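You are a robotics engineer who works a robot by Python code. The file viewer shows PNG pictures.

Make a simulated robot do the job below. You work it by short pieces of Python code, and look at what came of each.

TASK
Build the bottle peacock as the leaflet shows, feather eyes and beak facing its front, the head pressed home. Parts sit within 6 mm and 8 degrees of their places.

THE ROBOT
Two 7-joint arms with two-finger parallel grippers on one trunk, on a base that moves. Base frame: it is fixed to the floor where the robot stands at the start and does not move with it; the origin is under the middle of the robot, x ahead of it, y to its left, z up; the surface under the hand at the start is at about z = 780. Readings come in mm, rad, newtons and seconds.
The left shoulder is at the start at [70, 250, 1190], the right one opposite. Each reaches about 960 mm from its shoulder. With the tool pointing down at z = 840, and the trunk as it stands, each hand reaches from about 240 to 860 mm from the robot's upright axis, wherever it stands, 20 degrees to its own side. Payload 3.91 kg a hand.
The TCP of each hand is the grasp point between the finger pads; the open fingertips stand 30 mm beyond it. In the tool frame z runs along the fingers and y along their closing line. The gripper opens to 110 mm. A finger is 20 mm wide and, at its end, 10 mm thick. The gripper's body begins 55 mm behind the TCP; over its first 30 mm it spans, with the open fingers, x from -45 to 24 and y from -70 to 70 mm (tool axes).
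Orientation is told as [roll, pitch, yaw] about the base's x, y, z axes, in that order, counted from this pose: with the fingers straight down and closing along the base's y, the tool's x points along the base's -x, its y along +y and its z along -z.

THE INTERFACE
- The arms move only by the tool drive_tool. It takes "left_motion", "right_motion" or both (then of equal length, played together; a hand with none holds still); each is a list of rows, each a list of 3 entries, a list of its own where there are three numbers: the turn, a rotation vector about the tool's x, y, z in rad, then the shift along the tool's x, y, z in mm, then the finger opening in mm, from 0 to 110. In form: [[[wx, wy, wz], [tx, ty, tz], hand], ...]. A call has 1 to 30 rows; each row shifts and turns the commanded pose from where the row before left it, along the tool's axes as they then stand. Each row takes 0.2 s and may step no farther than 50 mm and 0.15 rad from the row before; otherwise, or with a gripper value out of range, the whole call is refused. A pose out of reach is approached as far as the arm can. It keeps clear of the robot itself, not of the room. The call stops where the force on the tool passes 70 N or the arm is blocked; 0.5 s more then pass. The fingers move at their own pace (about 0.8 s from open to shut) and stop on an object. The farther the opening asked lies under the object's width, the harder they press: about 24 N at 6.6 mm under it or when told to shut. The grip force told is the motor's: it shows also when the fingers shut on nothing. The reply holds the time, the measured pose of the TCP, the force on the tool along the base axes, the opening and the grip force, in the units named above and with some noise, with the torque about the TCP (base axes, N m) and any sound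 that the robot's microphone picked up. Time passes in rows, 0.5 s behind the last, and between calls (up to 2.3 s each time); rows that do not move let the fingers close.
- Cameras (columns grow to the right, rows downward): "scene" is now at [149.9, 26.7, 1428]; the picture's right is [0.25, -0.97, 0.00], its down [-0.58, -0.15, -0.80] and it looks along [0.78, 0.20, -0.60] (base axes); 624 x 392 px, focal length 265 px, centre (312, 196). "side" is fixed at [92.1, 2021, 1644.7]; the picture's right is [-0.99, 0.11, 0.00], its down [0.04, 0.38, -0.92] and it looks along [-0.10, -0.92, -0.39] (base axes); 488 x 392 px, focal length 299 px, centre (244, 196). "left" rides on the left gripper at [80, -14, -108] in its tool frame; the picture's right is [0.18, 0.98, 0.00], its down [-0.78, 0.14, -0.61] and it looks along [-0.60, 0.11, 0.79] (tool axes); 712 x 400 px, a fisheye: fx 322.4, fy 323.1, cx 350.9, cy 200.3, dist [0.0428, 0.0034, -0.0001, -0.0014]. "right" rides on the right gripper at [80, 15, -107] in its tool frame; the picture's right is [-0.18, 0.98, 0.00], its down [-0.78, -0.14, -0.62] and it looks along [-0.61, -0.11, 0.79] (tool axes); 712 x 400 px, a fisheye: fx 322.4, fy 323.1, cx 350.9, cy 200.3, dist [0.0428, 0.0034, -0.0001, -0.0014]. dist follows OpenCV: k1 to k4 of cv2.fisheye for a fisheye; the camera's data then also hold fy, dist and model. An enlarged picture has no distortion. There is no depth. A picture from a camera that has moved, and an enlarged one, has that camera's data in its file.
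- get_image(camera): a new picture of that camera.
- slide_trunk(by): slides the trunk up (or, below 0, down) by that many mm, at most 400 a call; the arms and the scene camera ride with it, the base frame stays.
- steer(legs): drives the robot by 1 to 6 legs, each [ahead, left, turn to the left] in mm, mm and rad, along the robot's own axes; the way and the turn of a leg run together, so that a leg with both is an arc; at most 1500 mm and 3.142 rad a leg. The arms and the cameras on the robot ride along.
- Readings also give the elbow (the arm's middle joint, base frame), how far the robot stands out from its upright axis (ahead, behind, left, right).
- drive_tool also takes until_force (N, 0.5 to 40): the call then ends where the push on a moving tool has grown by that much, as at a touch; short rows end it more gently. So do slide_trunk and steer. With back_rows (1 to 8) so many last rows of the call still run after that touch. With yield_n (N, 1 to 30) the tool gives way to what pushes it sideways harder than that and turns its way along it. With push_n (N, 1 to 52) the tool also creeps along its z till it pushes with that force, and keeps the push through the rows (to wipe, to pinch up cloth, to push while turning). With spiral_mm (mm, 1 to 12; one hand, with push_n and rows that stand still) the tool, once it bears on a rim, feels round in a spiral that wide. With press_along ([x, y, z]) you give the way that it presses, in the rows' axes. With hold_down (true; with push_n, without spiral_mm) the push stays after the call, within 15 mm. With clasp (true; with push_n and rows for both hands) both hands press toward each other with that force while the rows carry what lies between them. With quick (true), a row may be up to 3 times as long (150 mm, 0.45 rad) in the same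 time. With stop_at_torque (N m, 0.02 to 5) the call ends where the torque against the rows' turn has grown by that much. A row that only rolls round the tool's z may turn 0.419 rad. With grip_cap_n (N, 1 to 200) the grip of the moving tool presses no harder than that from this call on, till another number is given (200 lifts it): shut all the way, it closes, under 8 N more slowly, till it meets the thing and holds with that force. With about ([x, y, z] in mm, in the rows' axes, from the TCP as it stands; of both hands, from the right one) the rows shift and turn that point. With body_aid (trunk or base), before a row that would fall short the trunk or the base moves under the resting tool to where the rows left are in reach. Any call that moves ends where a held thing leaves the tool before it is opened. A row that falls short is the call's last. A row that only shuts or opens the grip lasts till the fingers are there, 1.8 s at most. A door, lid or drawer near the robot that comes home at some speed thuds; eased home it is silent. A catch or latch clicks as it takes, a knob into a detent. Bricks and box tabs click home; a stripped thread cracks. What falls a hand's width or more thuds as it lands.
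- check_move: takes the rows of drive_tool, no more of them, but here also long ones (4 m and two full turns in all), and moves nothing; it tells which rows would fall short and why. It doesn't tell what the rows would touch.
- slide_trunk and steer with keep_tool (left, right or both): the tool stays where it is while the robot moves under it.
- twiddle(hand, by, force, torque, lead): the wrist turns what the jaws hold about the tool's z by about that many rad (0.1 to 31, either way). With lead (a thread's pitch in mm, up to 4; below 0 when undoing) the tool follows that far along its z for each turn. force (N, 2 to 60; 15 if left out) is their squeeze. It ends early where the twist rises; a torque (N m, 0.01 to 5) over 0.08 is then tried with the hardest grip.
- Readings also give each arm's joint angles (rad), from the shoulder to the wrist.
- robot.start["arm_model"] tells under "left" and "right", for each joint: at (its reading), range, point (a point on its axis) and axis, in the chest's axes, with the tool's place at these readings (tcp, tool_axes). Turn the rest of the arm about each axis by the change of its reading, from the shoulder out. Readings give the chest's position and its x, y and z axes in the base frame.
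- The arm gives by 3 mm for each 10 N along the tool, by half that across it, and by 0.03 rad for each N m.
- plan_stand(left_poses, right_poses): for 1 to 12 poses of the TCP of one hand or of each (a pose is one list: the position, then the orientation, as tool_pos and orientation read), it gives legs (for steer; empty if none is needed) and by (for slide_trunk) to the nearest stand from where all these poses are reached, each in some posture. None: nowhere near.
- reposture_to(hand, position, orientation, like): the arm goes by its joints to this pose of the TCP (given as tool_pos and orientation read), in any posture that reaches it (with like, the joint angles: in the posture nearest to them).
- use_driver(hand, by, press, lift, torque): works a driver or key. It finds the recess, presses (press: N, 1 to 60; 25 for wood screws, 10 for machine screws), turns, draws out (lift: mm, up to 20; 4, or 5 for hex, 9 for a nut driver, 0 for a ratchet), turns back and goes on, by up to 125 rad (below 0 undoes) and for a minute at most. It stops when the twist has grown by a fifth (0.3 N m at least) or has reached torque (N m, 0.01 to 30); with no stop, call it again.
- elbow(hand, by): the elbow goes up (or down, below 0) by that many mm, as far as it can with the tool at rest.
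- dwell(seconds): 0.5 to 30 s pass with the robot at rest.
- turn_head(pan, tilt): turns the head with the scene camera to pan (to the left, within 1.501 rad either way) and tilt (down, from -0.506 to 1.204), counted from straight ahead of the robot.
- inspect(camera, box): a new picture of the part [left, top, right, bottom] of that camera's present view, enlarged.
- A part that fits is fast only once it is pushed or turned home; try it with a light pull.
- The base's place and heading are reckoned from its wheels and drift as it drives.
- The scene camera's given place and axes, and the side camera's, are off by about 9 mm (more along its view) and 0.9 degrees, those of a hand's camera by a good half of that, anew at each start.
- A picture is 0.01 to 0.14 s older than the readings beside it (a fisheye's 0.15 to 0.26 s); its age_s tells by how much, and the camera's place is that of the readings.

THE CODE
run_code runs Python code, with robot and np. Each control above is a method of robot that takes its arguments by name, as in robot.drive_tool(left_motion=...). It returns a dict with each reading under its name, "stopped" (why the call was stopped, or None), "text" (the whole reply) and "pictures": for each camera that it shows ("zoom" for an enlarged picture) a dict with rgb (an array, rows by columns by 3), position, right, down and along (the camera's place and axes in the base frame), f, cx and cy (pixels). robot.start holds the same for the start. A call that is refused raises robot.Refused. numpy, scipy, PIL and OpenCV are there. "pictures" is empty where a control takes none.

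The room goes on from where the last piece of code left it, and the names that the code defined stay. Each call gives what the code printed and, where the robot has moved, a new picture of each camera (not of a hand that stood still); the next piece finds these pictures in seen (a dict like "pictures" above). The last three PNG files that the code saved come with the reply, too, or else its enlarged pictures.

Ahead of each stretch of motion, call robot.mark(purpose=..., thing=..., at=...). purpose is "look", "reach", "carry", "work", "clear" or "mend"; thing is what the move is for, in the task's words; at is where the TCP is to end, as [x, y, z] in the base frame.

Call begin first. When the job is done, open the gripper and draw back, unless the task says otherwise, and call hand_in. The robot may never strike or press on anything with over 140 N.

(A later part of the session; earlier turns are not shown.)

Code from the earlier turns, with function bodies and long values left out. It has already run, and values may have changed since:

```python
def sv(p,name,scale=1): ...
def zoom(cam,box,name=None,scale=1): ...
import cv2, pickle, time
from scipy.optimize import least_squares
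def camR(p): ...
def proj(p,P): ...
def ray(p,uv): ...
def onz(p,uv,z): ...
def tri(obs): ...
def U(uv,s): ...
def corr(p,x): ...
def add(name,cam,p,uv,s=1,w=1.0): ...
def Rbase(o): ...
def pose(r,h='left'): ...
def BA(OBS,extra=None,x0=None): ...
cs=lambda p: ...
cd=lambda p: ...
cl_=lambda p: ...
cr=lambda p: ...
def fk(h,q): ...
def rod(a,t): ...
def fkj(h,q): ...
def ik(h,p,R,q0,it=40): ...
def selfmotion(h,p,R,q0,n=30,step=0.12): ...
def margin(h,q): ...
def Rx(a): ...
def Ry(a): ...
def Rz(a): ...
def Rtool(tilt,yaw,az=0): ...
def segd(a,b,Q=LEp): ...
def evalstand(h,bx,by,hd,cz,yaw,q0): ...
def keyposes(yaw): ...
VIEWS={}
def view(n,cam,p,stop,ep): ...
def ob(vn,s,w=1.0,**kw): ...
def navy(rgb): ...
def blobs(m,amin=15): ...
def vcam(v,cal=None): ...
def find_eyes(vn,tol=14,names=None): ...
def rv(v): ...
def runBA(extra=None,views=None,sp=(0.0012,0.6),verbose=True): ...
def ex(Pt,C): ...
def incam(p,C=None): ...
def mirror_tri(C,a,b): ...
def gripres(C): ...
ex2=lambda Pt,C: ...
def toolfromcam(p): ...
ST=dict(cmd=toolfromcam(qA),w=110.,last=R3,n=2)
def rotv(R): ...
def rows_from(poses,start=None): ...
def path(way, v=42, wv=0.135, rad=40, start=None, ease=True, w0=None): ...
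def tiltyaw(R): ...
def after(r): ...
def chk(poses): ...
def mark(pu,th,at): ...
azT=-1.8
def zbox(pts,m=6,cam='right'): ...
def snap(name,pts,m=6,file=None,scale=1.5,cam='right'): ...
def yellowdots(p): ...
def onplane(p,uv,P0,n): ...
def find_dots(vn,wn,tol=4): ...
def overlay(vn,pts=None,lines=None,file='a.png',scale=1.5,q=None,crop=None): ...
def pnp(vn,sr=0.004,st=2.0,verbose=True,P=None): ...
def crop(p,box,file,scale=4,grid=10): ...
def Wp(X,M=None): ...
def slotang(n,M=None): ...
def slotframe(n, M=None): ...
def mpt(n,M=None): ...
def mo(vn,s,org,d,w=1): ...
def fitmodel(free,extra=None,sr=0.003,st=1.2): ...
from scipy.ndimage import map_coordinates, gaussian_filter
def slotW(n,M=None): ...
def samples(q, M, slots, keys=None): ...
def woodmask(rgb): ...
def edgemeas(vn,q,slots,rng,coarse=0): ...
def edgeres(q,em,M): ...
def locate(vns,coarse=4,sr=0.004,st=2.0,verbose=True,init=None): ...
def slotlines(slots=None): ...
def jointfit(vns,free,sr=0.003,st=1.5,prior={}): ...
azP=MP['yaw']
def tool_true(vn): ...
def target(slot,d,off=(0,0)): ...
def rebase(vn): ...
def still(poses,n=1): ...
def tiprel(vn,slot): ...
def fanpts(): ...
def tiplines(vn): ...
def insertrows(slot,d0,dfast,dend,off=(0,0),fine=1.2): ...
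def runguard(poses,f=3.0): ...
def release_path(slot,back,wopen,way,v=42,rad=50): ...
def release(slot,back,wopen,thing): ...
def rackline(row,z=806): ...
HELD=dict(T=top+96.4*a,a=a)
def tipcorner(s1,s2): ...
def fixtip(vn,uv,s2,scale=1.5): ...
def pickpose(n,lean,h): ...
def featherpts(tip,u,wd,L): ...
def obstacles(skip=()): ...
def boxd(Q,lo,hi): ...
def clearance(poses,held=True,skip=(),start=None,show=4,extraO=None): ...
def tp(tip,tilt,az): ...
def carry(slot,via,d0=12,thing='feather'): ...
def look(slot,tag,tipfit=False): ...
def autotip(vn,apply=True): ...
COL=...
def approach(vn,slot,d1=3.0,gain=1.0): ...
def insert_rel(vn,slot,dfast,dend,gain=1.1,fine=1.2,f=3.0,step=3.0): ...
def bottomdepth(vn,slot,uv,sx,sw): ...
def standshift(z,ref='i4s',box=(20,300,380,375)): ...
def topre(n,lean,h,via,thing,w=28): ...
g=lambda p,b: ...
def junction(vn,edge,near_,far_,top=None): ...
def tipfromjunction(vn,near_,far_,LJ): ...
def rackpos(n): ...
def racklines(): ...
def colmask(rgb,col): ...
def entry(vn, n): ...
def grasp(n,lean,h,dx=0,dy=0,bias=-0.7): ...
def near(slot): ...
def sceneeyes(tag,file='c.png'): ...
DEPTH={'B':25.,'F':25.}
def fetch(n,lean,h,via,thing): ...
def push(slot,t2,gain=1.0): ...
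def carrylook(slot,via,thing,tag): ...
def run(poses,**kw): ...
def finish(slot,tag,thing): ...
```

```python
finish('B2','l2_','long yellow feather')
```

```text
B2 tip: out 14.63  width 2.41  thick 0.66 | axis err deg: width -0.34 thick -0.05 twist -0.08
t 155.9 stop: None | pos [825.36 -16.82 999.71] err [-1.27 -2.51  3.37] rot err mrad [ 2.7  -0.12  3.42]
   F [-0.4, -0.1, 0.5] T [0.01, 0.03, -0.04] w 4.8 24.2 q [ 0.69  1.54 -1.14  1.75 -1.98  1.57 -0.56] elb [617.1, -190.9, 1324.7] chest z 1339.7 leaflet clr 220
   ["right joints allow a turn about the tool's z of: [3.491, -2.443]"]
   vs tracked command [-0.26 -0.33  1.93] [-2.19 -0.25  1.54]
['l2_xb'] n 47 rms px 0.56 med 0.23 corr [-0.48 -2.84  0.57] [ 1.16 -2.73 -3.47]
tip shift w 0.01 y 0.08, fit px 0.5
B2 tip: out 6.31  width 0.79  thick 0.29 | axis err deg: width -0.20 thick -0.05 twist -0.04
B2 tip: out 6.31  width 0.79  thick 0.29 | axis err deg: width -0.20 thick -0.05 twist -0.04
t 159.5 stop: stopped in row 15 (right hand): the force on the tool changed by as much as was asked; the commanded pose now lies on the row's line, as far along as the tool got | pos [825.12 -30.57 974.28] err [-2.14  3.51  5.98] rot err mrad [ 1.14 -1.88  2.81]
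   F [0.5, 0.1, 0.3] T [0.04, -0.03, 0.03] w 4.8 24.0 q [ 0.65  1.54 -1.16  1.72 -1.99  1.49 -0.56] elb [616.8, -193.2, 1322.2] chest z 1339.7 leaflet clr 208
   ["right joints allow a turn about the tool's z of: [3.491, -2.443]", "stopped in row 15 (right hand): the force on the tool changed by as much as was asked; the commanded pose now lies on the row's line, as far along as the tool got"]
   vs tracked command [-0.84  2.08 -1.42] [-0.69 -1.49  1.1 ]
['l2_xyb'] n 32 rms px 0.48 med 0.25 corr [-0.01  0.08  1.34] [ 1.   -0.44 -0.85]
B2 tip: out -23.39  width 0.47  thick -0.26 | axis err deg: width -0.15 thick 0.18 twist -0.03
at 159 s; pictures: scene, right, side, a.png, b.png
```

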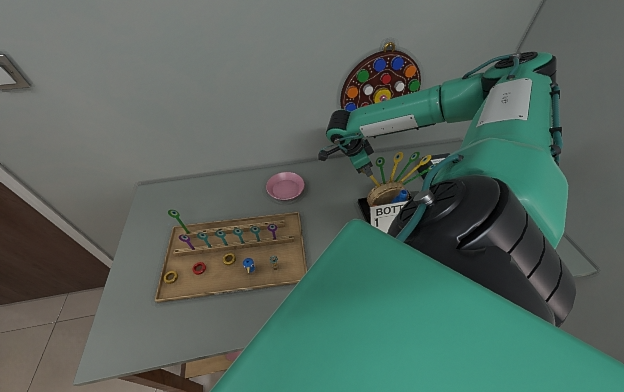

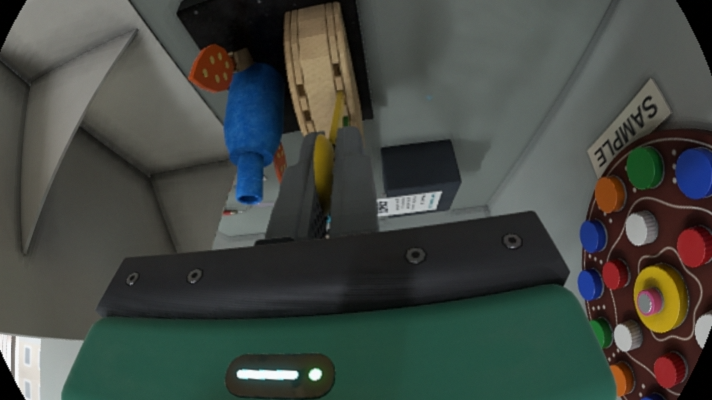

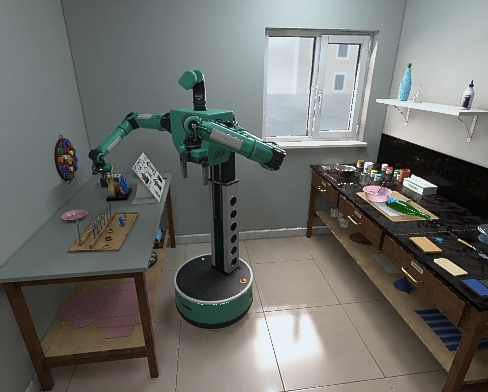

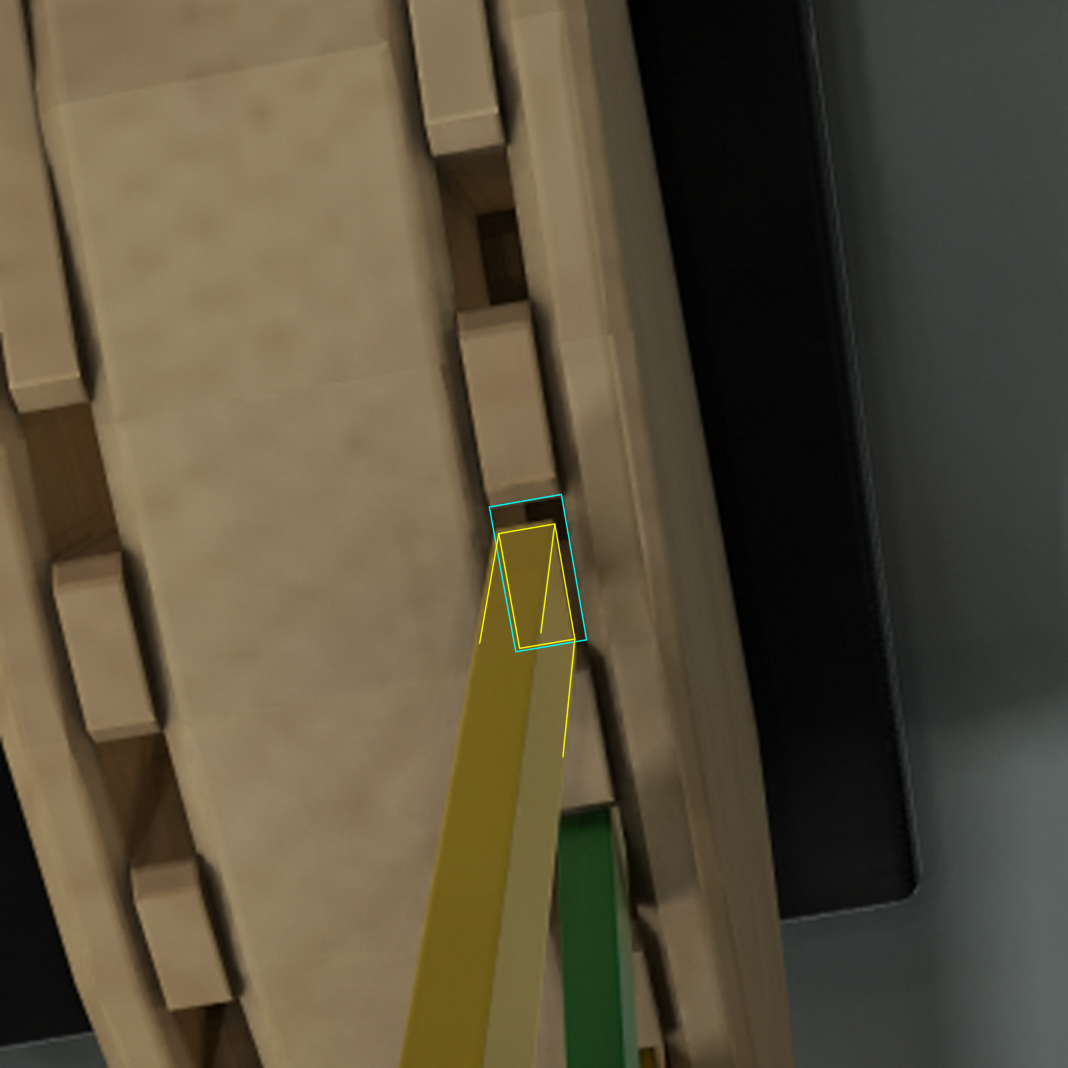

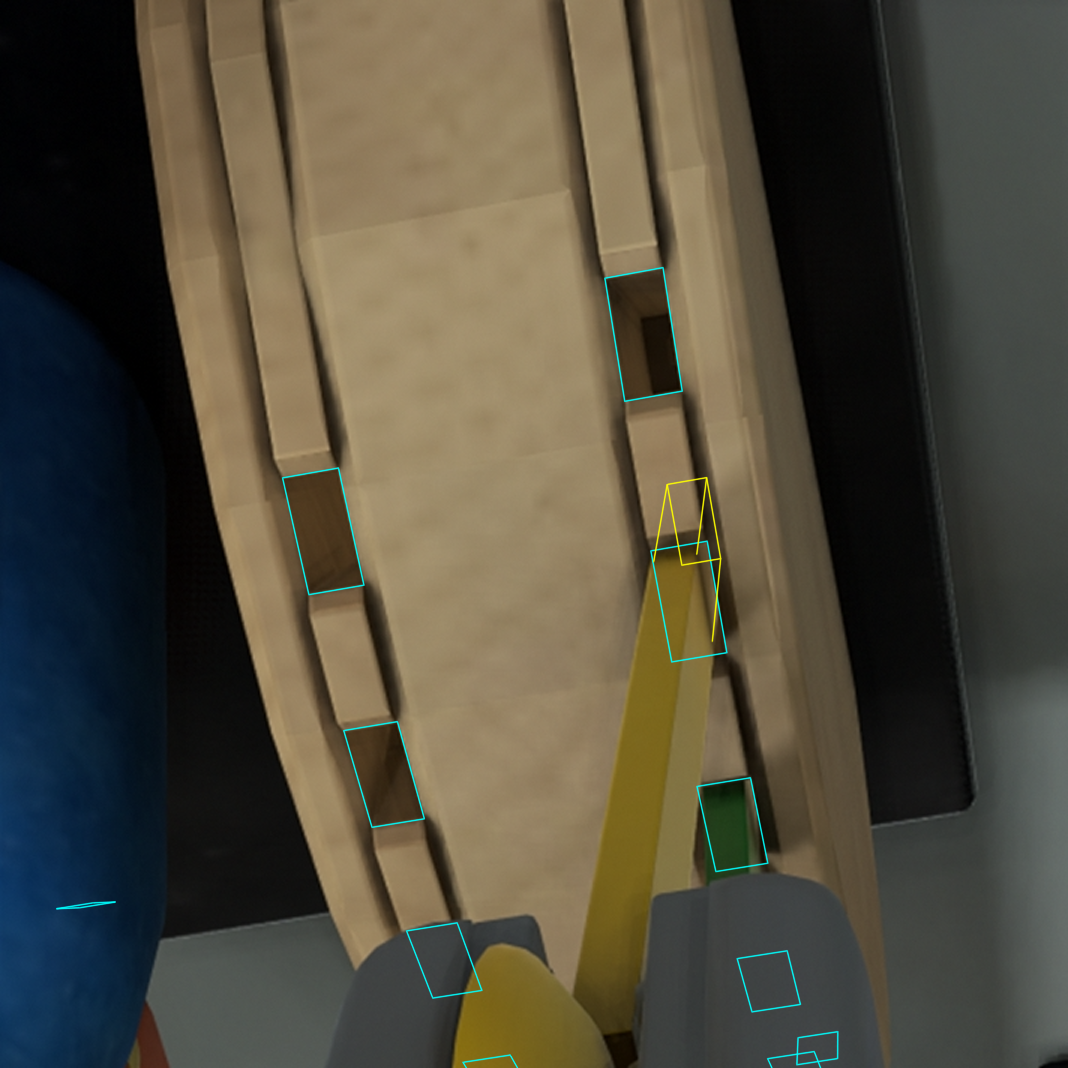

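```python
rebase(ST['tag']); release('B2',62,18,'long yellow feather'); ST['cmd']=ST['tc']
if fetch('L1',-9,5,[([820,90,1045],Rtool(20,-90,azP),22),([803,470,1040],Rtool(-9,-90,azT),28)],'long green feather'):
    ST['cmd']=ST['tc']; p0,R0=ST['cmd']; tip0=p0+R0@HELD['T']
    carrylook('B1',[tp(tip0+[8,-25,100],0,azT),tp([822,20,915],45,azP)],'long green feather','l1_')
```

```text
t 161.1 stop: None | pos [ 824.95    1.69 1029.68] err [ 0.1  -3.26  4.03] rot err mrad [-0.8   0.2   0.27]
   F [-0.7, 0.3, -0.4] T [-0.02, 0.01, -0.02] w 18.0 0.1 q [ 0.72  1.54 -1.08  1.79 -1.97  1.66 -0.56] elb [620.8, -191.5, 1323.9] chest z 1339.7 leaflet clr 237
   ["right joints allow a turn about the tool's z of: [3.491, -2.443]"]
   vs tracked command [ 0.46 -0.82  2.93] [-1.42 -2.18  0.66]
clearance [(17.3, ('tip-', 'L1'), 15), (21.9, ('tip+', 'B2'), 0), (22.5, ('tip-', 'B2'), 0), (23.3, ('tip+', 'L1'), 15)]
t 165.3 stop: None | pos [795.87 557.49 987.44] err [ 1.81  0.21 -1.05] rot err mrad [-2.55 -0.91 -1.4 ]
   F [0.9, -0.9, -0.1] T [0.01, 0.0, -0.01] w 27.7 0.0 q [ 1.04  0.49 -1.04  1.18 -2.06  1.46 -0.24] elb [675.0, 174.2, 1173.0] chest z 1341.4 leaflet clr 199
   ["right joints allow a turn about the tool's z of: [3.665, -2.793]"]
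   vs tracked command [ 1.81  0.21 -1.05] [-2.55 -0.91 -1.4 ]
L1 slot offset [ 2.32 -1.24]
t 167.2 stop: None | pos [797.93 565.53 929.47] err [-1.44 -0.05  1.23] rot err mrad [ 4.6  -2.9  -0.95]
   F [1.1, -0.2, 0.5] T [0.02, -0.06, -0.02] w 4.9 24.6 q [ 1.    0.44 -1.06  1.06 -2.08  1.36 -0.29] elb [663.1, 184.1, 1151.8] chest z 1341.4 leaflet clr 195
   ["right joints allow a turn about the tool's z of: [3.665, -2.618]"]
   vs tracked command [-0.04 -0.01  0.43] [ 2.69 -3.59 -2.  ]
L1 slot offset [2.33 0.53]
y off 0.80
held {'T': array([-20.7 ,  -0.5 , 143.21]), 'a': array([-0.16,  0.  ,  0.99]), 'n': 'L1'}
21
clearance [(13.5, ('part', 'fan'), 19), (21.1, ('part', 'B2'), 19), (36.0, ('tip+', 'B2'), 18), (36.0, ('tip-', 'B2'), 18)]
t 172.3 stop: None | pos [823.45  43.76 959.76] err [-0.76  1.34 -2.73] rot err mrad [-3.07  2.29  2.75]
   F [0.1, 0.1, -0.5] T [0.0, -0.01, 0.01] w 4.9 24.2 q [ 0.81  1.3  -1.27  1.66 -2.14  1.81 -0.45] elb [657.0, -131.2, 1257.0] chest z 1340.1 leaflet clr 182
   ["right joints allow a turn about the tool's z of: [3.491, -2.618]"]
   vs tracked command [-0.76  1.34 -2.73] [-3.07  2.29  2.75]
['l1_b'] n 13 rms px 0.48 med 0.16 corr [ 0.26 -0.27 -1.45] [-0.12 -0.45 -0.71]
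tip shift w -1.29 y 0.37, fit px 10.0
B1 tip: out 14.74  width 2.11  thick -0.42 | axis err deg: width -0.15 thick -0.01 twist 0.27
at 172 s; pictures: scene, right, side, a.png, b.png
```

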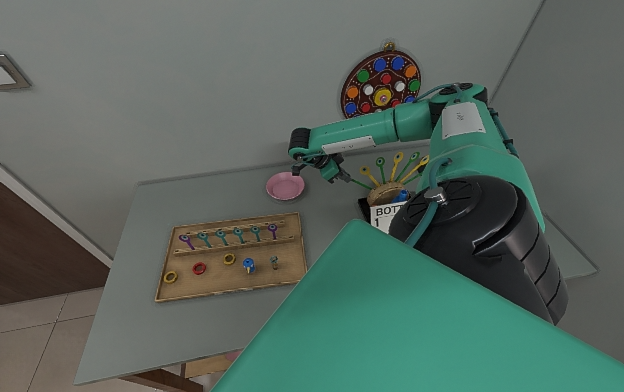

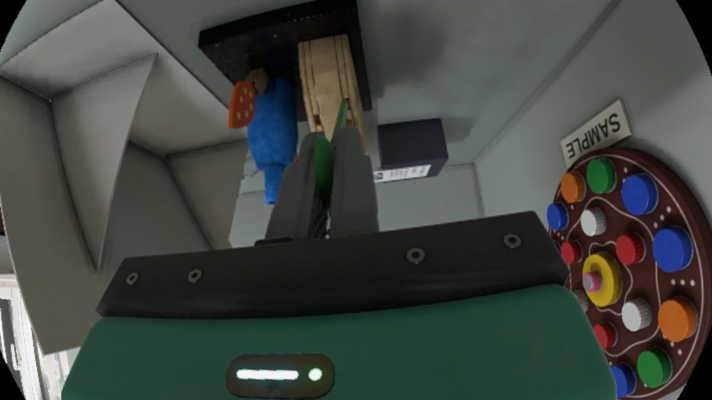

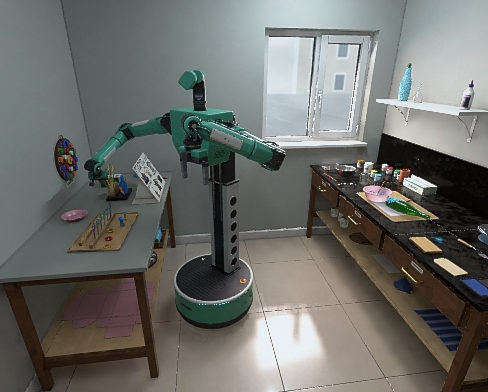

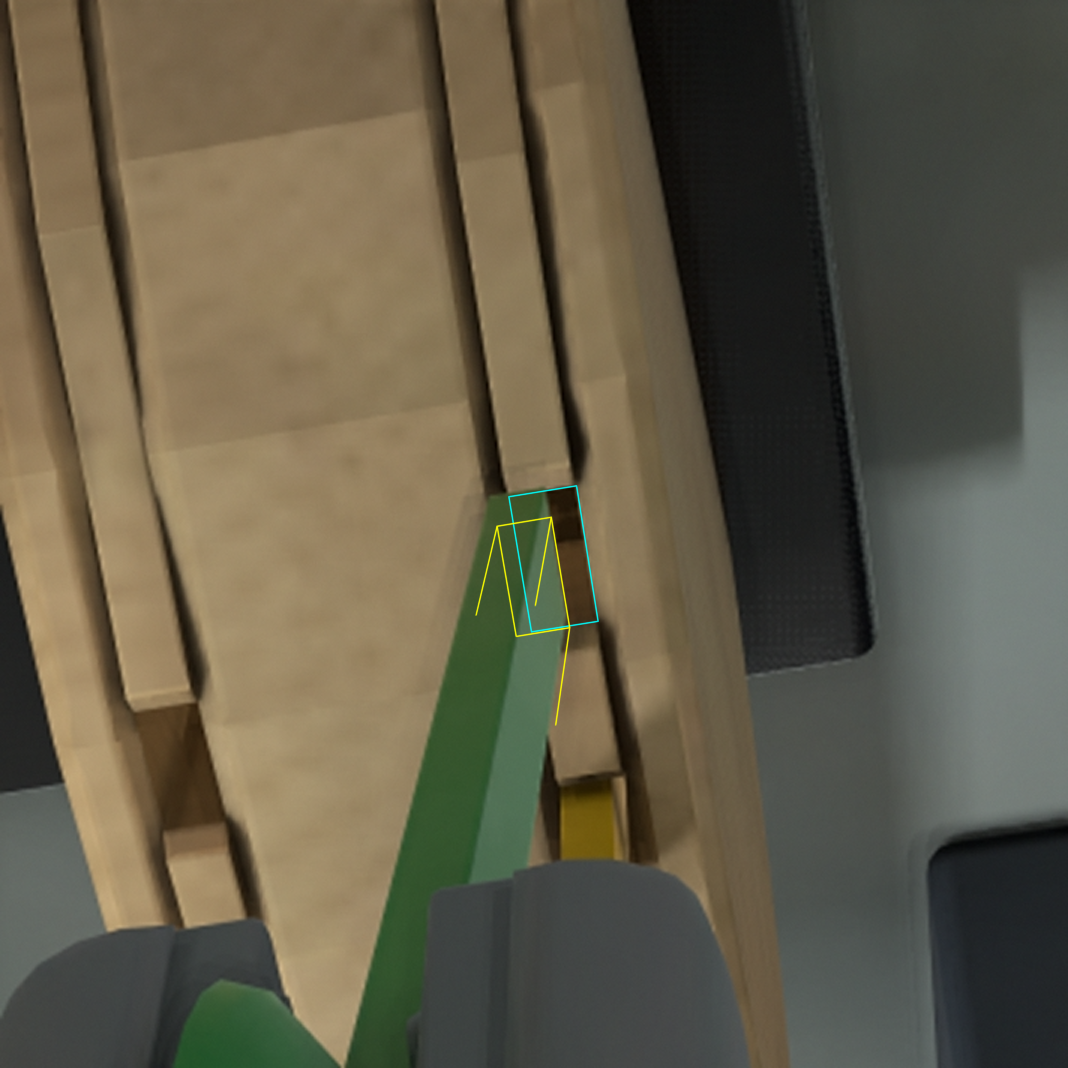

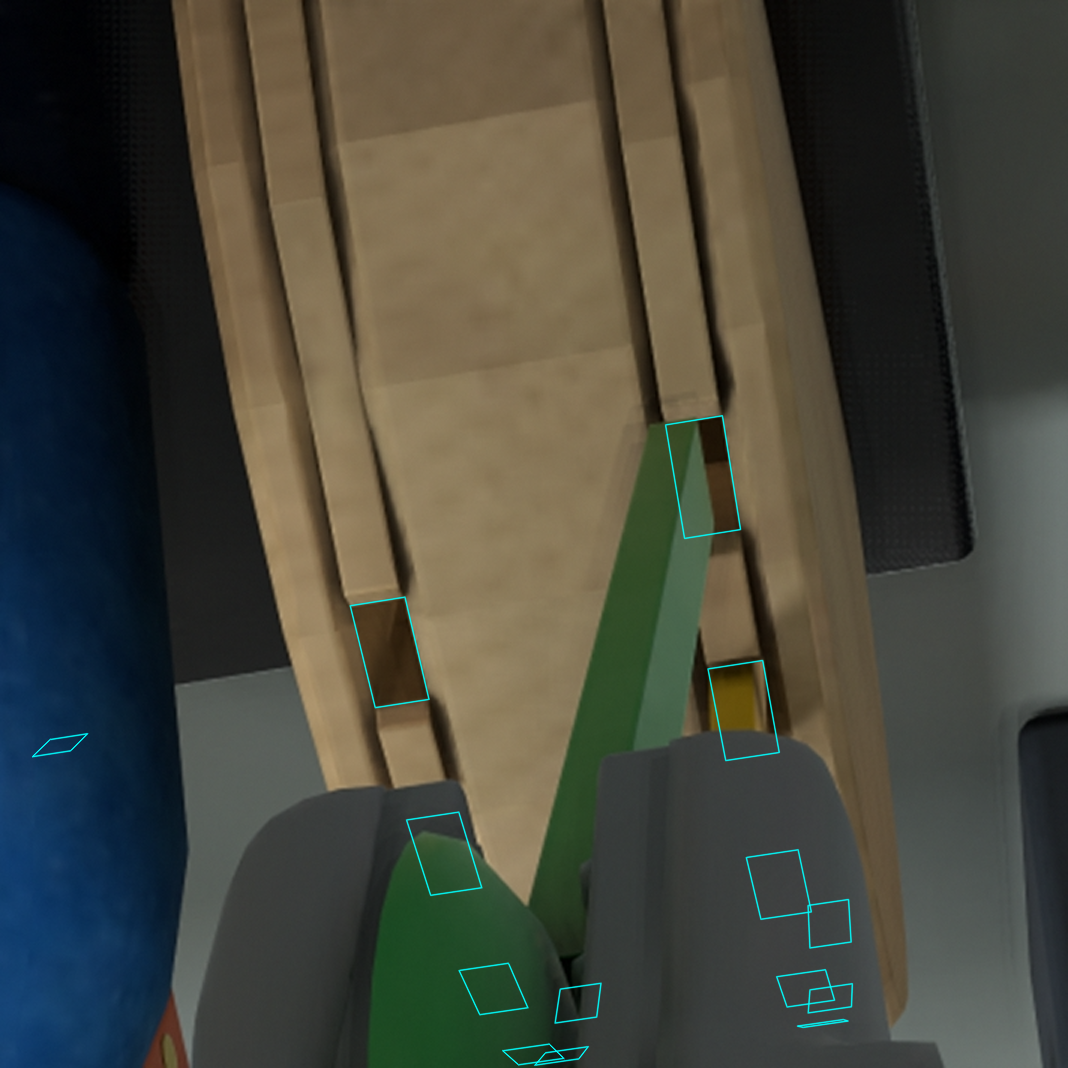

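```python
import inspect as _i
def colmask(rgb,col):
    A=cv2.GaussianBlur(rgb,(0,0),0.8); hsv=cv2.cvtColor(A,cv2.COLOR_RGB2HSV).astype(float); H,S_=hsv[...,0]*2,hsv[...,1]/255
    m={'green':(H>66)&(H<165)&(S_>0.18),'teal':(H>95)&(H<210)&(S_>0.15),'purple':((H>250)&(H<352))&(S_>0.15),'yellow':(H>40)&(H<62)&(S_>0.72)}[col]&(hsv[...,2]>20)
    return cv2.morphologyEx(m.astype(np.uint8),cv2.MORPH_OPEN,np.ones((5,5)))
def autotip(vn,apply=True):
    p=VIEWS[vn]['p']; qi=incam(p); a=HELD['a']/np.linalg.norm(HELD['a']); y=np.array([0,1.,0]); wv=np.cross(y,a)
    m=colmask(p['rgb'],COL[HELD['n']])
    # keep only a band round the predicted stem
    band=np.zeros_like(m); Q=proj(qi,[HELD['T']+a*k+wv*i+y*j for k in (3,-70) for i in (-7,8) for j in (-5,5)]); cv2.fillConvexPoly(band,cv2.convexHull(Q.astype(np.int32)),1)
    n,lab=cv2.connectedComponents(m*band)
    seeds=proj(qi,[HELD['T']+3.5*wv-a*k+y*j for k in (20,30,40,50) for j in (-1,0,1)]).round().astype(int)
    ls=[lab[v,u] for u,v in seeds if 0<=u<712 and 0<=v<712 and lab[v,u]>0]
    if not ls: print('no stem found'); return None
    M=gaussian_filter((lab==np.bincount(ls).argmax()).astype(float),1.0)
    def edgepts(T):
        c=T+3.5*wv
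        return np.array([c-1.75*y-a*k for k in (4,7,10,14,18)]+[c+y*j for j in (-0.9,0,0.9)]),np.array([-y]*5+[a]*3)
    T=HELD['T'].copy()
    vs,us=np.nonzero(M>0.5); top=vs<vs.min()+14; uv=np.array([us[top].mean(),vs.min()+4.]); c=T+3.5*wv; T=T+onplane(qi,uv,c,a)-c
    for it in range(3):
        X,N=edgepts(T); uv=proj(qi,X); tg=proj(qi,X+0.1*np.array([a]*5+[y]*3))-uv; tg/=np.linalg.norm(tg,axis=1)[:,None]; nn=np.c_[-tg[:,1],tg[:,0]]; nn*=np.sign(((proj(qi,X+0.1*N)-uv)*nn).sum(1))[:,None]
        t=np.arange(-14,14.01,0.25); Pp=uv[:,None]+t[None,:,None]*nn[:,None]; pr=map_coordinates(M,[Pp[...,1],Pp[...,0]],order=1)
        d=np.array([t[np.where(r_>0.5)[0].max()] if (r_>0.5).any() else -14 for r_ in pr]); meas=uv+d[:,None]*nn
        s=least_squares(lambda x:((proj(qi,edgepts(T+x[0]*wv+x[1]*y)[0])-meas)*nn).sum(1),[0,0],loss='soft_l1'); T=T+s.x[0]*wv+s.x[1]*y
    bad=np.abs(s.fun).max()>3
    print('tip shift w %.2f y %.2f, fit px'%((T-HELD['T'])@wv,(T-HELD['T'])@y),np.abs(s.fun).max().round(1),'REJECTED' if bad else '')
    if apply and not bad: HELD['T']=T
    return None if bad else T
autotip('l1_'); tiprel('l1_','B1'); overlay('l1_',lines=slotlines(['B1','F1'])+tiplines('l1_'),file='a.png')
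```

```text
tip shift w 1.84 y -0.16, fit px 1.0 
B1 tip: out 14.74  width 3.94  thick -0.59 | axis err deg: width -0.15 thick -0.01 twist 0.27
at 172 s; pictures: a.png
```

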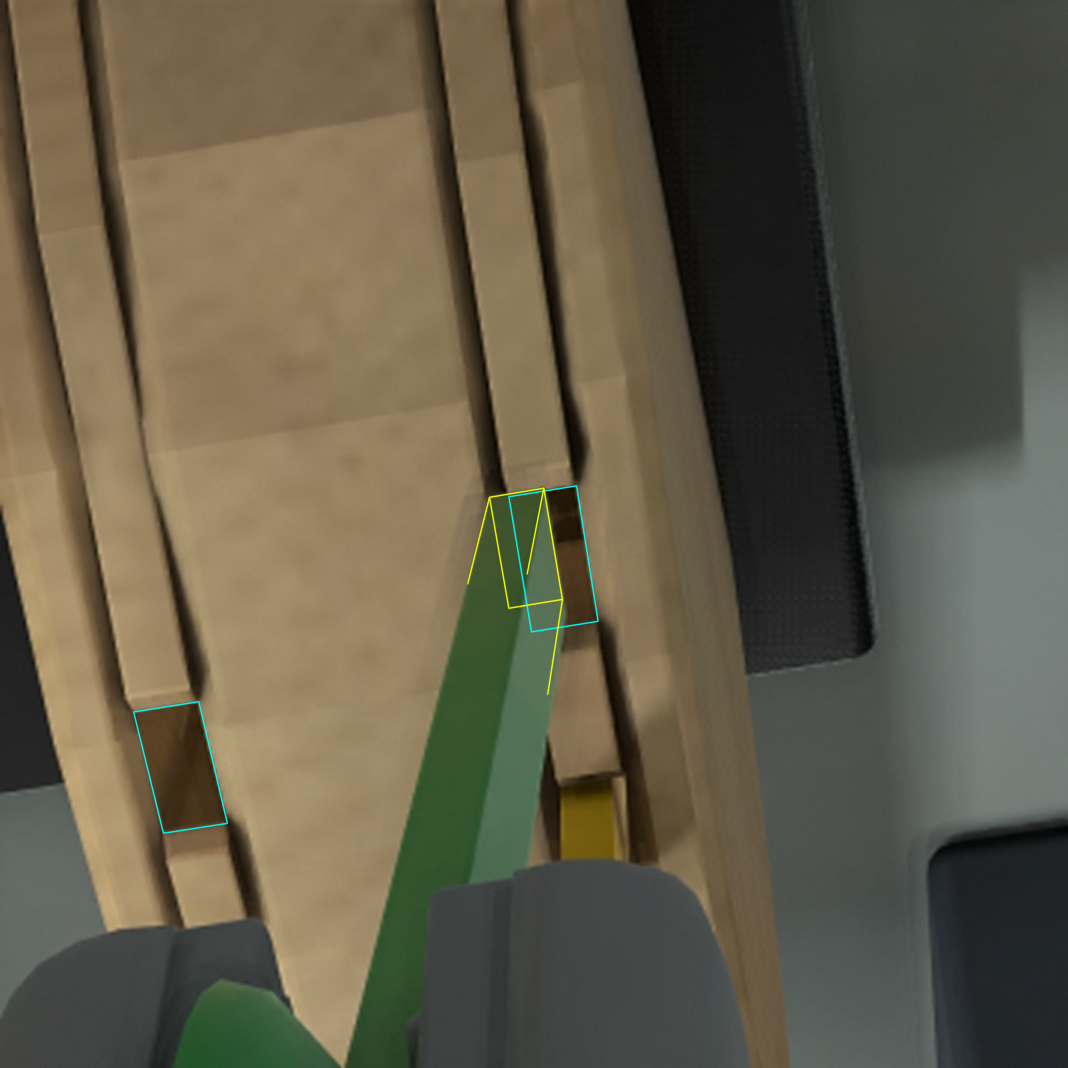

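```python
HW=4.0
def autotip(vn,apply=True):
    p=VIEWS[vn]['p']; qi=incam(p); a=HELD['a']/np.linalg.norm(HELD['a']); y=np.array([0,1.,0]); wv=np.cross(y,a); HELD['W']=2*HW
    m=colmask(p['rgb'],COL[HELD['n']])
    band=np.zeros_like(m); Q=proj(qi,[HELD['T']+a*k+wv*i+y*j for k in (3,-70) for i in (-7,8) for j in (-5,5)]); cv2.fillConvexPoly(band,cv2.convexHull(Q.astype(np.int32)),1)
    n,lab=cv2.connectedComponents(m*band)
    seeds=proj(qi,[HELD['T']+HW*wv-a*k+y*j for k in (15,20,30,40) for j in (-1,0,1)]).round().astype(int)
    ls=[lab[v,u] for u,v in seeds if 0<=u<712 and 0<=v<712 and lab[v,u]>0]
    if not ls: print('no stem found'); return None
    M=gaussian_filter((lab==np.bincount(ls).argmax()).astype(float),1.0)
    def edgepts(T):
        c=T+HW*wv
        return np.array([c-1.75*y-a*k for k in (4,7,10,14,18)]+[c+y*j for j in (-0.9,0,0.9)]),np.array([-y]*5+[a]*3)
    T=HELD['T'].copy()
    vs,us=np.nonzero(M>0.5); top=vs<vs.min()+14; uv=np.array([us[top].mean(),vs.min()+4.]); c=T+HW*wv; T=T+onplane(qi,uv,c,a)-c
    for it in range(3):
        X,N=edgepts(T); uv=proj(qi,X); tg=proj(qi,X+0.1*np.array([a]*5+[y]*3))-uv; tg/=np.linalg.norm(tg,axis=1)[:,None]; nn=np.c_[-tg[:,1],tg[:,0]]; nn*=np.sign(((proj(qi,X+0.1*N)-uv)*nn).sum(1))[:,None]
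        t=np.arange(-14,14.01,0.25); Pp=uv[:,None]+t[None,:,None]*nn[:,None]; pr=map_coordinates(M,[Pp[...,1],Pp[...,0]],order=1)
        d=np.array([t[np.where(r_>0.5)[0].max()] if (r_>0.5).any() else -14 for r_ in pr]); meas=uv+d[:,None]*nn
        s=least_squares(lambda x:((proj(qi,edgepts(T+x[0]*wv+x[1]*y)[0])-meas)*nn).sum(1),[0,0],loss='soft_l1'); T=T+s.x[0]*wv+s.x[1]*y
    bad=np.abs(s.fun).max()>3
    print('tip shift w %.2f y %.2f, fit px'%((T-HELD['T'])@wv,(T-HELD['T'])@y),np.abs(s.fun).max().round(1),'REJECTED' if bad else '')
    if apply and not bad: HELD['T']=T
    return None if bad else T
autotip('l1_')
mark('work','long green feather',target('B1',-25)[0])
approach('l1_','B1',d1=3.5,gain=0.9); look('B1','l1x'); autotip('l1x'); tiprel('l1x','B1'); overlay('l1x',lines=slotlines(['B1','F1'])+tiplines('l1x'),file='a.png')
```

```text
tip shift w -0.50 y 0.00, fit px 1.0 
B1 tip: out 14.74  width 3.44  thick -0.58 | axis err deg: width -0.15 thick -0.01 twist 0.27
t 173.1 stop: None | pos [825.83  30.08 957.56] err [ 1.49 -3.83  2.82] rot err mrad [ 0.27 -2.27  0.4 ]
   F [-0.9, 0.0, 0.5] T [0.07, -0.01, -0.04] w 4.9 24.7 q [ 0.79  1.32 -1.27  1.65 -2.14  1.78 -0.46] elb [652.1, -134.4, 1259.4] chest z 1340.1 leaflet clr 182
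   ["right joints allow a turn about the tool's z of: [3.491, -2.443]"]
   vs tracked command [ 0.86 -2.03  0.43] [-1.65  0.89  2.48]
['l1xb'] n 16 rms px 0.31 med 0.21 corr [ 0.05 -1.06 -0.33] [-1.12 -0.58 -3.88]
tip shift w -0.03 y -0.10, fit px 1.0 
B1 tip: out 5.40  width -1.70  thick 0.50 | axis err deg: width -0.12 thick 0.02 twist 0.17
at 173 s; pictures: scene, right, side, a.png
```

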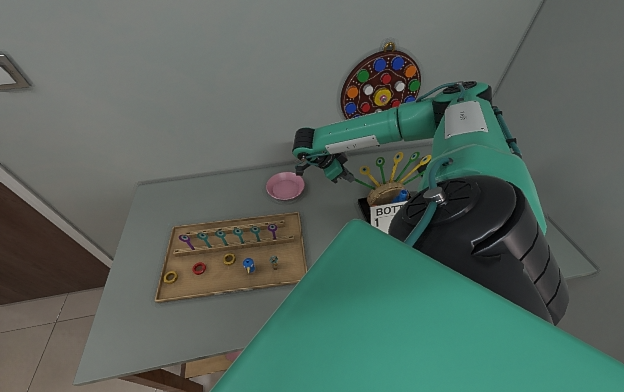

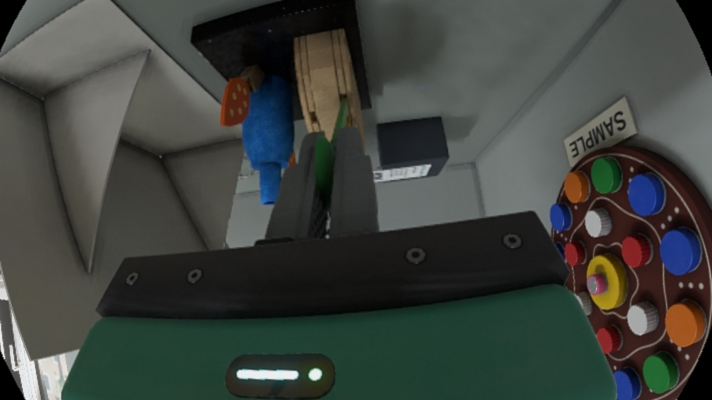

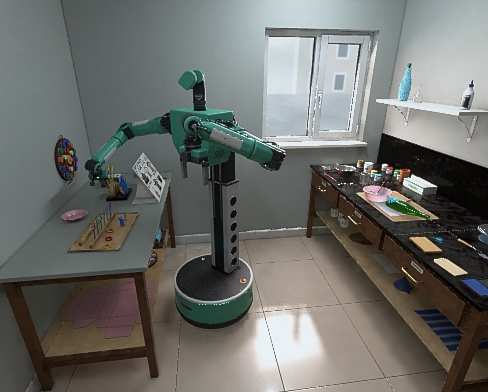

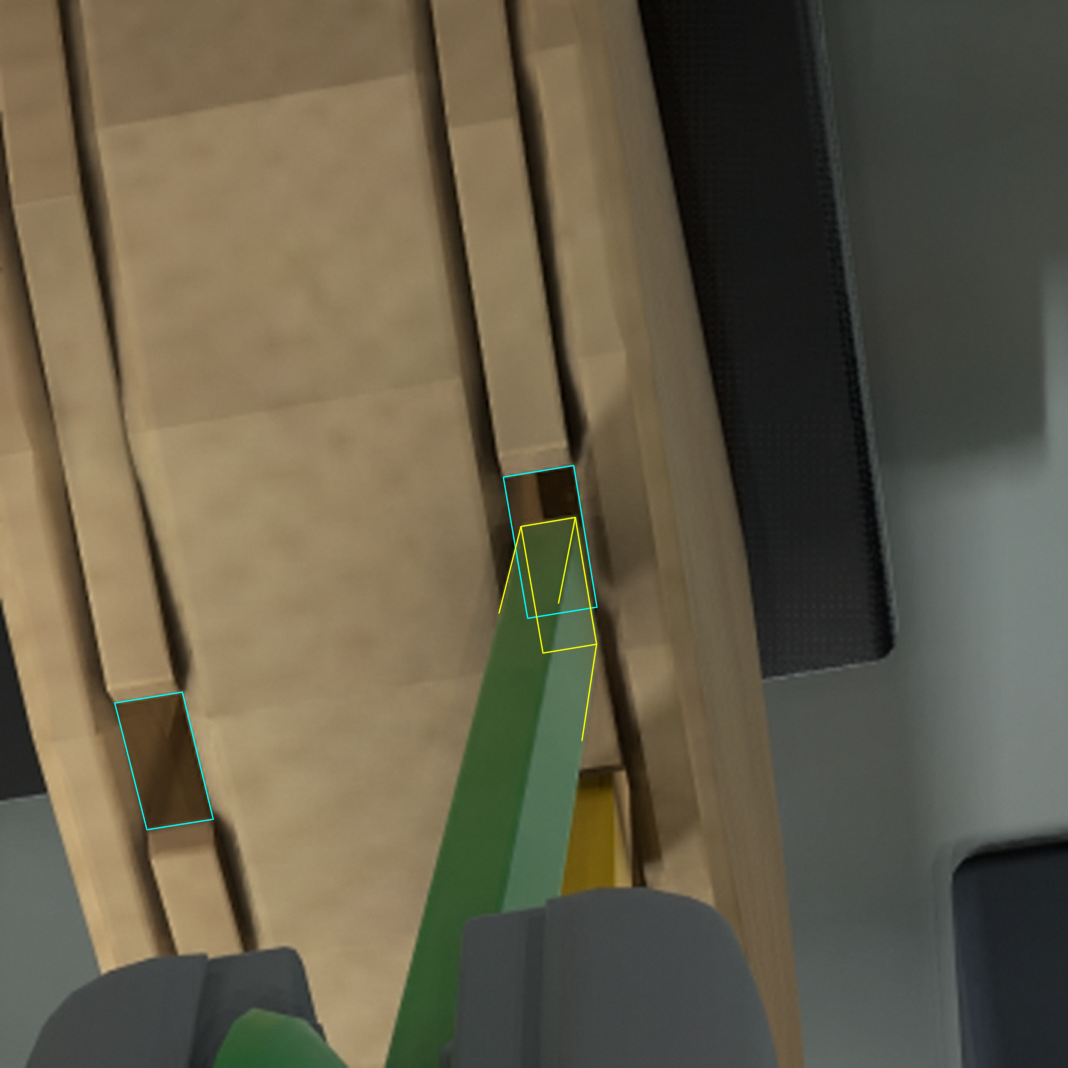

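```python
push('B1','l1x',0.9)
```

```text
B1 tip: out 5.40  width -1.70  thick 0.50 | axis err deg: width -0.12 thick 0.02 twist 0.17
t 177.1 stop: stopped in row 17 (right hand): the force on the tool changed by as much as was asked; the commanded pose now lies on the row's line, as far along as the tool got | pos [826.29  12.26 939.36] err [0.76 5.34 5.75] rot err mrad [ 5.27  0.71 -2.9 ]
   F [-0.8, 0.6, 0.2] T [0.1, 0.07, -0.13] w 4.9 24.1 q [ 0.76  1.33 -1.28  1.62 -2.15  1.72 -0.47] elb [649.9, -141.0, 1263.5] chest z 1340.1 leaflet clr 175
   ["right joints allow a turn about the tool's z of: [3.491, -2.443]", "stopped in row 17 (right hand): the force on the tool changed by as much as was asked; the commanded pose now lies on the row's line, as far along as the tool got"]
   vs tracked command [ 0.77  0.14 -0.14] [ 4.23  1.87 -2.01]
['l1xyb'] n 6 rms px 0.84 med 0.19 corr [ 0.4  -0.07  0.86] [ 0.03 -0.81  1.13]
B1 tip: out -24.45  width -0.28  thick 0.73 | axis err deg: width 0.20 thick -0.10 twist 0.04
at 177 s; pictures: scene, right, side, b.png
```

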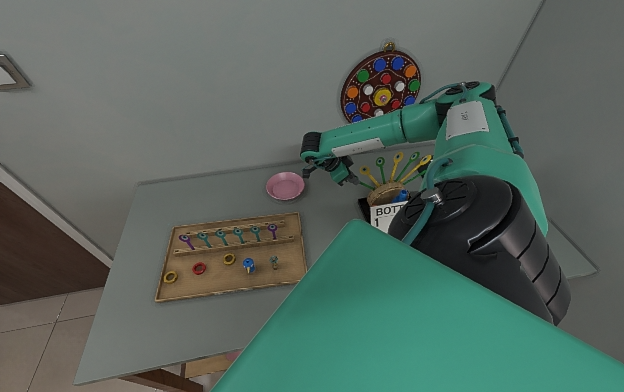

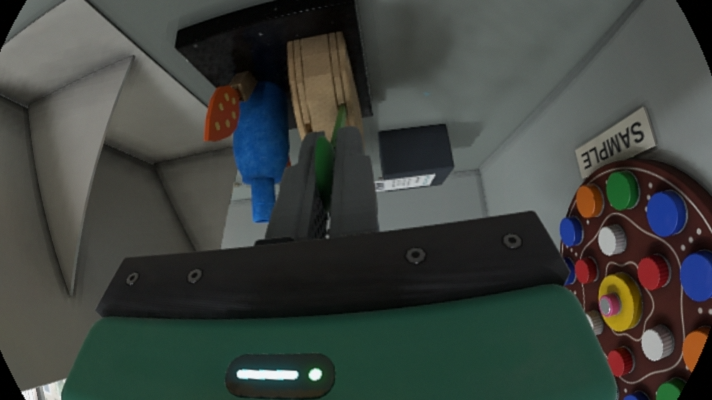

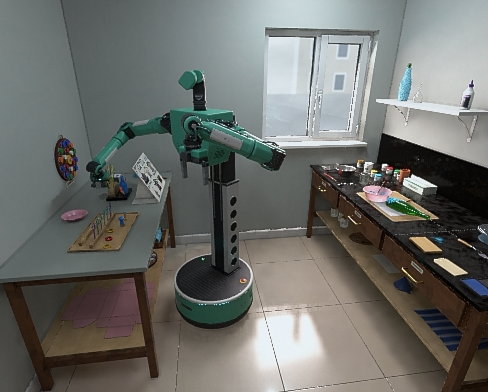

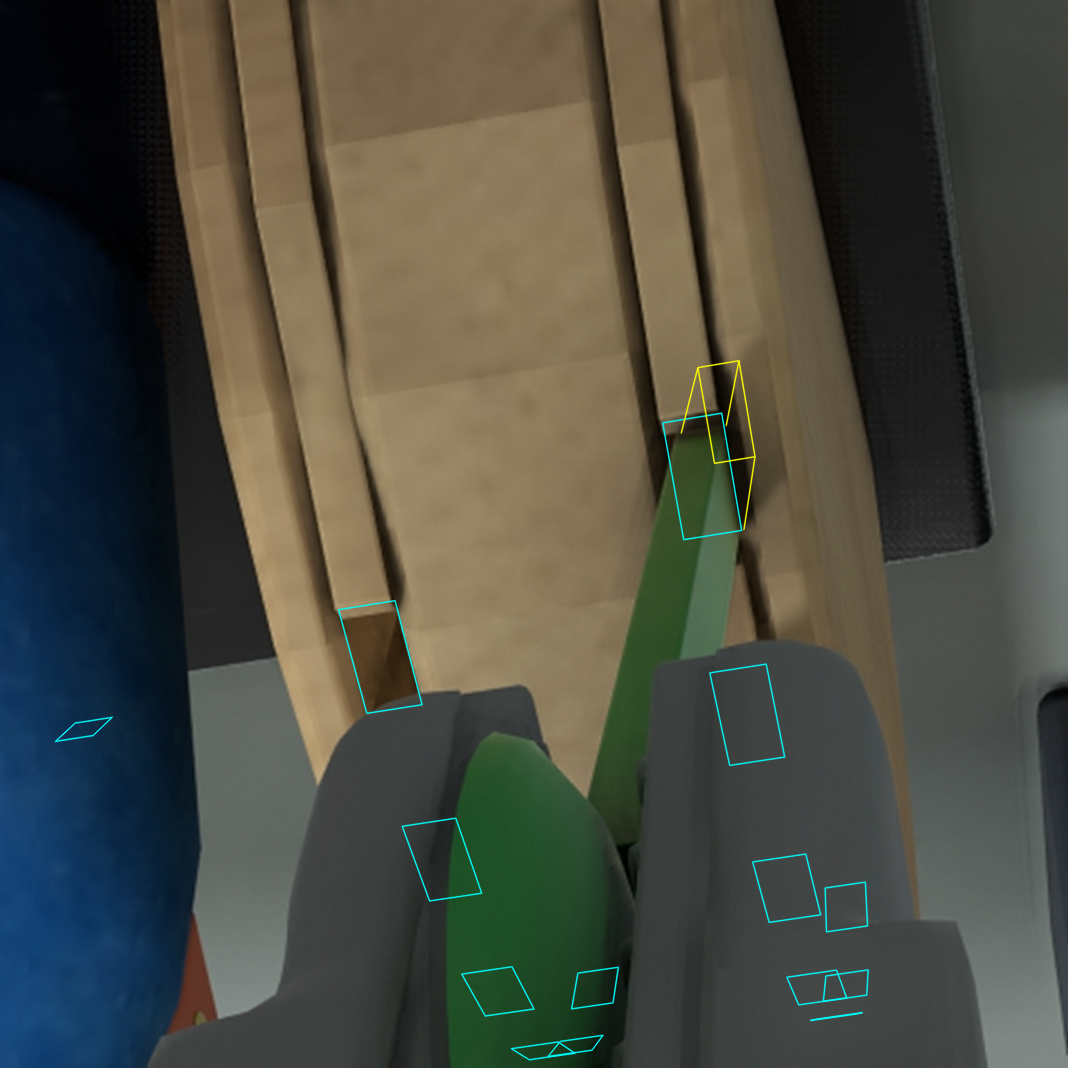

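```python
rebase(ST['tag']); release('B1',62,18,'long green feather'); ST['cmd']=ST['tc']
sceneeyes('backrow','a.png')
def predict(poses,q=None):
    r=ST['last']; q=np.array(r['right_joint angles'] if q is None else q); Rc=np.array(r['chest axes']).T; pc=np.array(r['chest position']); worst=1e9
    for p,R,w in poses:
        s_=ik('right',Rc.T@(p-pc),Rc.T@R,q)
        if s_ is None: return 'no ik'
        q=s_[0]; W=s_[1]@Rc.T+pc; cl=min(segd(W[3],W[5]),segd(W[1],W[3])); worst=min(worst,cl)
    return q.round(2),W[3].round(),round(cl),round(worst)
for n in ['s5','s6','s4']:
    pg,Rg=pickpose(n,0,16); print(n,predict(path([(pg+[0,-80,130],Rg,20),(pg+[0,0,50],Rg,20),(pg,Rg,20)])))
pg,Rg=pickpose('L3',-4,5); print('check L3',predict(path([(pg+[0,-80,130],Rg,20),(pg+[0,0,50],Rg,20),(pg,Rg,20)])))
```

```text
t 178.8 stop: None | pos [824.43  57.16 975.62] err [ 0.02 -2.31 -1.66] rot err mrad [0.02 1.92 0.7 ]
   F [-0.5, 0.7, -0.2] T [-0.02, -0.01, -0.01] w 17.8 0.0 q [ 0.83  1.29 -1.25  1.67 -2.13  1.86 -0.45] elb [655.3, -127.4, 1255.6] chest z 1340.1 leaflet clr 189
   ["right joints allow a turn about the tool's z of: [3.491, -2.618]"]
   vs tracked command [ 0.75 -3.3  -2.65] [ 3.54  2.46 -0.99]
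['backrowf'] n 31 rms px 0.36 med 0.14 corr [-0.7  -1.46 -1.22] [-0.02  0.04  0.1 ]
B1 eye: depth 21.9, lean 1.7 deg area 77
B2 eye: depth 23.4, lean 2.4 deg area 78
B3 eye: depth 22.2, lean 2.7 deg area 81
B4 eye: depth 24.3, lean -0.0 deg area 78
B5 eye: depth 24.0, lean -1.8 deg area 70
B6 eye: depth 23.4, lean -0.1 deg area 66
s5 (array([ 0.77,  0.93, -1.15,  1.7 , -2.05,  1.38, -0.08]), array([ 669.,  -22., 1164.]), 126, 126)
s6 (array([ 0.73,  1.06, -1.17,  1.78, -2.03,  1.32, -0.09]), array([ 664.,  -67., 1187.]), 132, 132)
s4 (array([ 0.81,  0.81, -1.14,  1.6 , -2.08,  1.43, -0.08]), array([ 671.,   27., 1146.]), 117, 117)
check L3 (array([ 0.93,  0.65, -1.08,  1.3 , -2.05,  1.44, -0.24]), array([ 678.,  100., 1151.]), 144, 144)
at 179 s; pictures: scene, right, side, a.png
```

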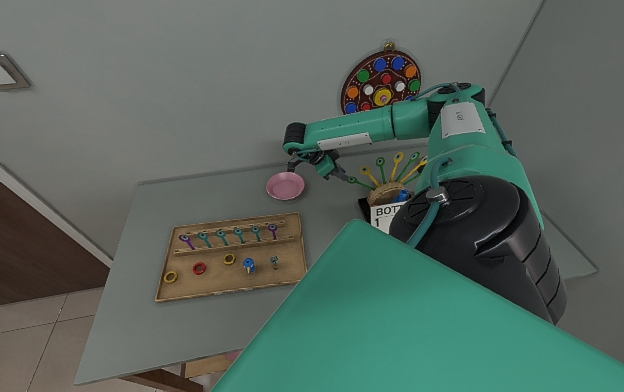

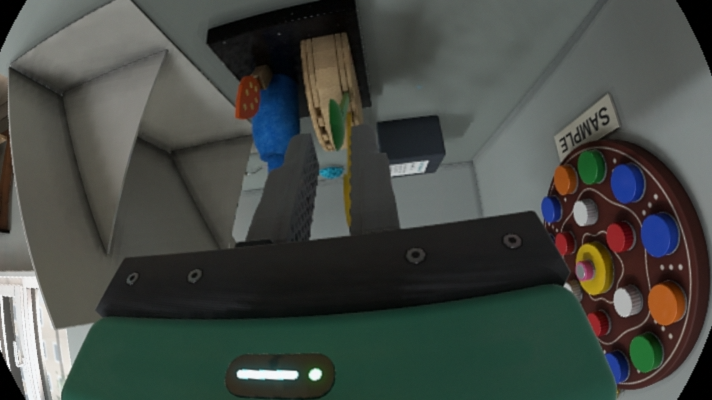

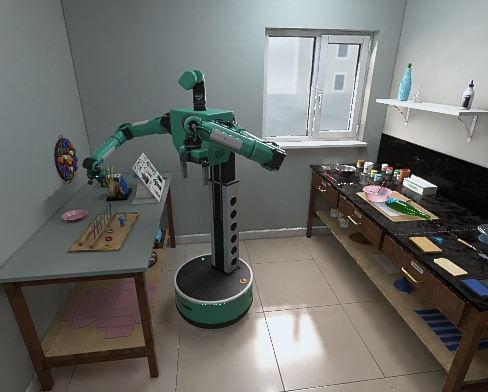

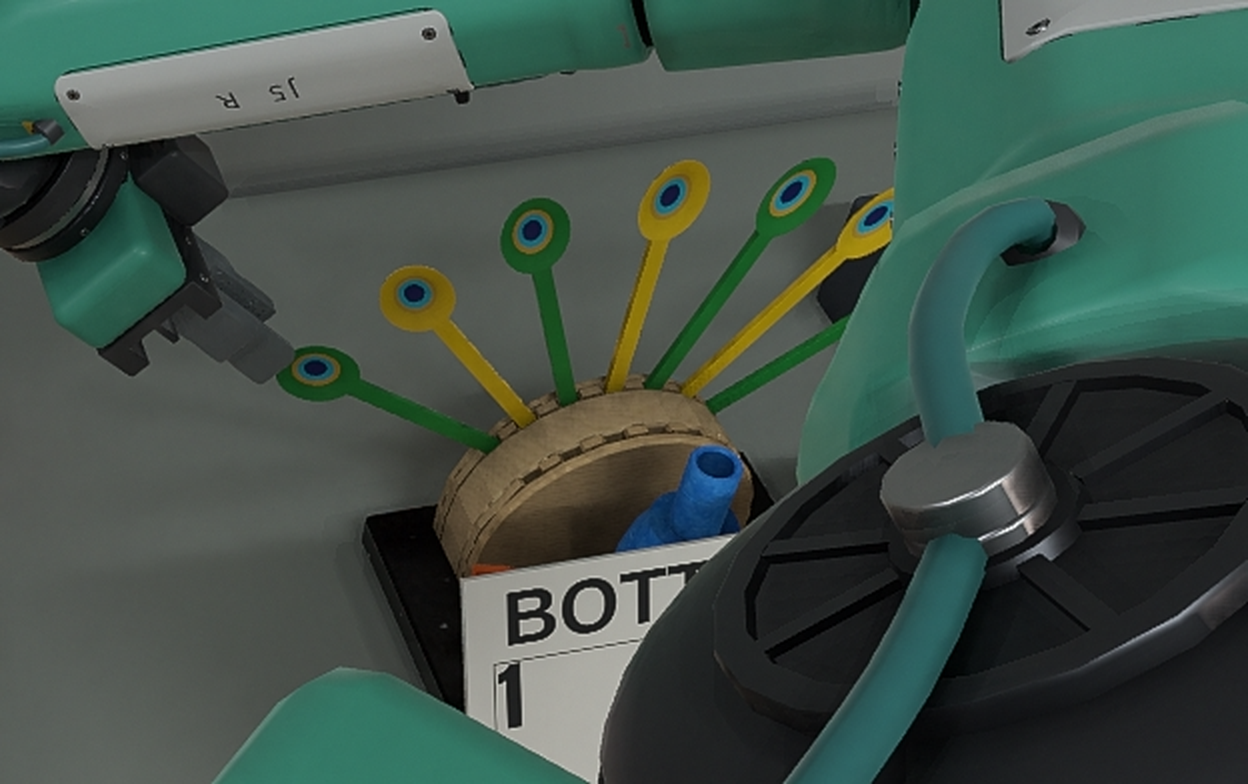

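```python
DEPTH={'B':24.,'F':24.5}
ok=fetch('s5',0,16,[([790,170,1020],Rtool(20,-90,azP),22),([735,290,1010],Rtool(0,-90,azT),28)],'short teal feather')
overlay('gs5',lines=tiplines('gs5')+racklines(),file='a.png')
```

```text
clearance [(18.2, ('tip-', 's5'), 9), (21.7, ('tip+', 's5'), 9), (21.9, ('tip+', 'B1'), 0), (22.2, ('tip-', 'B1'), 0)]
t 181.3 stop: None | pos [723.7  332.78 944.16] err [-0.19 -2.92 -1.34] rot err mrad [-0.93 -0.79  1.46]
   F [-0.5, -0.4, -0.2] T [0.0, -0.02, 0.02] w 27.6 0.1 q [ 0.81  0.99 -1.11  1.8  -2.01  1.46 -0.04] elb [675.4, -34.8, 1185.0] chest z 1340.0 leaflet clr 148
   ["right joints allow a turn about the tool's z of: [3.491, -2.967]"]
   vs tracked command [-0.19 -2.92 -1.34] [-0.93 -0.79  1.46]
s5 slot offset [-1.6  -0.43]
t 182.9 stop: None | pos [725.18 337.55 897.7 ] err [0.2  2.28 2.2 ] rot err mrad [ 3.42 -1.91  1.04]
   F [0.9, -0.3, 0.2] T [0.03, -0.12, 0.0] w 4.8 24.0 q [ 0.76  0.95 -1.14  1.72 -2.06  1.38 -0.07] elb [669.3, -26.5, 1165.5] chest z 1339.7 leaflet clr 126
   ["right joints allow a turn about the tool's z of: [3.665, -2.967]"]
   vs tracked command [0.08 0.05 1.19] [ 2.72 -2.5   2.14]
s5 slot offset [-1.16  1.13]
y off -0.14
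held {'T': array([ -1.1 ,  -0.5 , 112.89]), 'a': array([-0.,  0.,  1.]), 'n': 's5'}
at 183 s; pictures: scene, right, side, b.png, a.png
```

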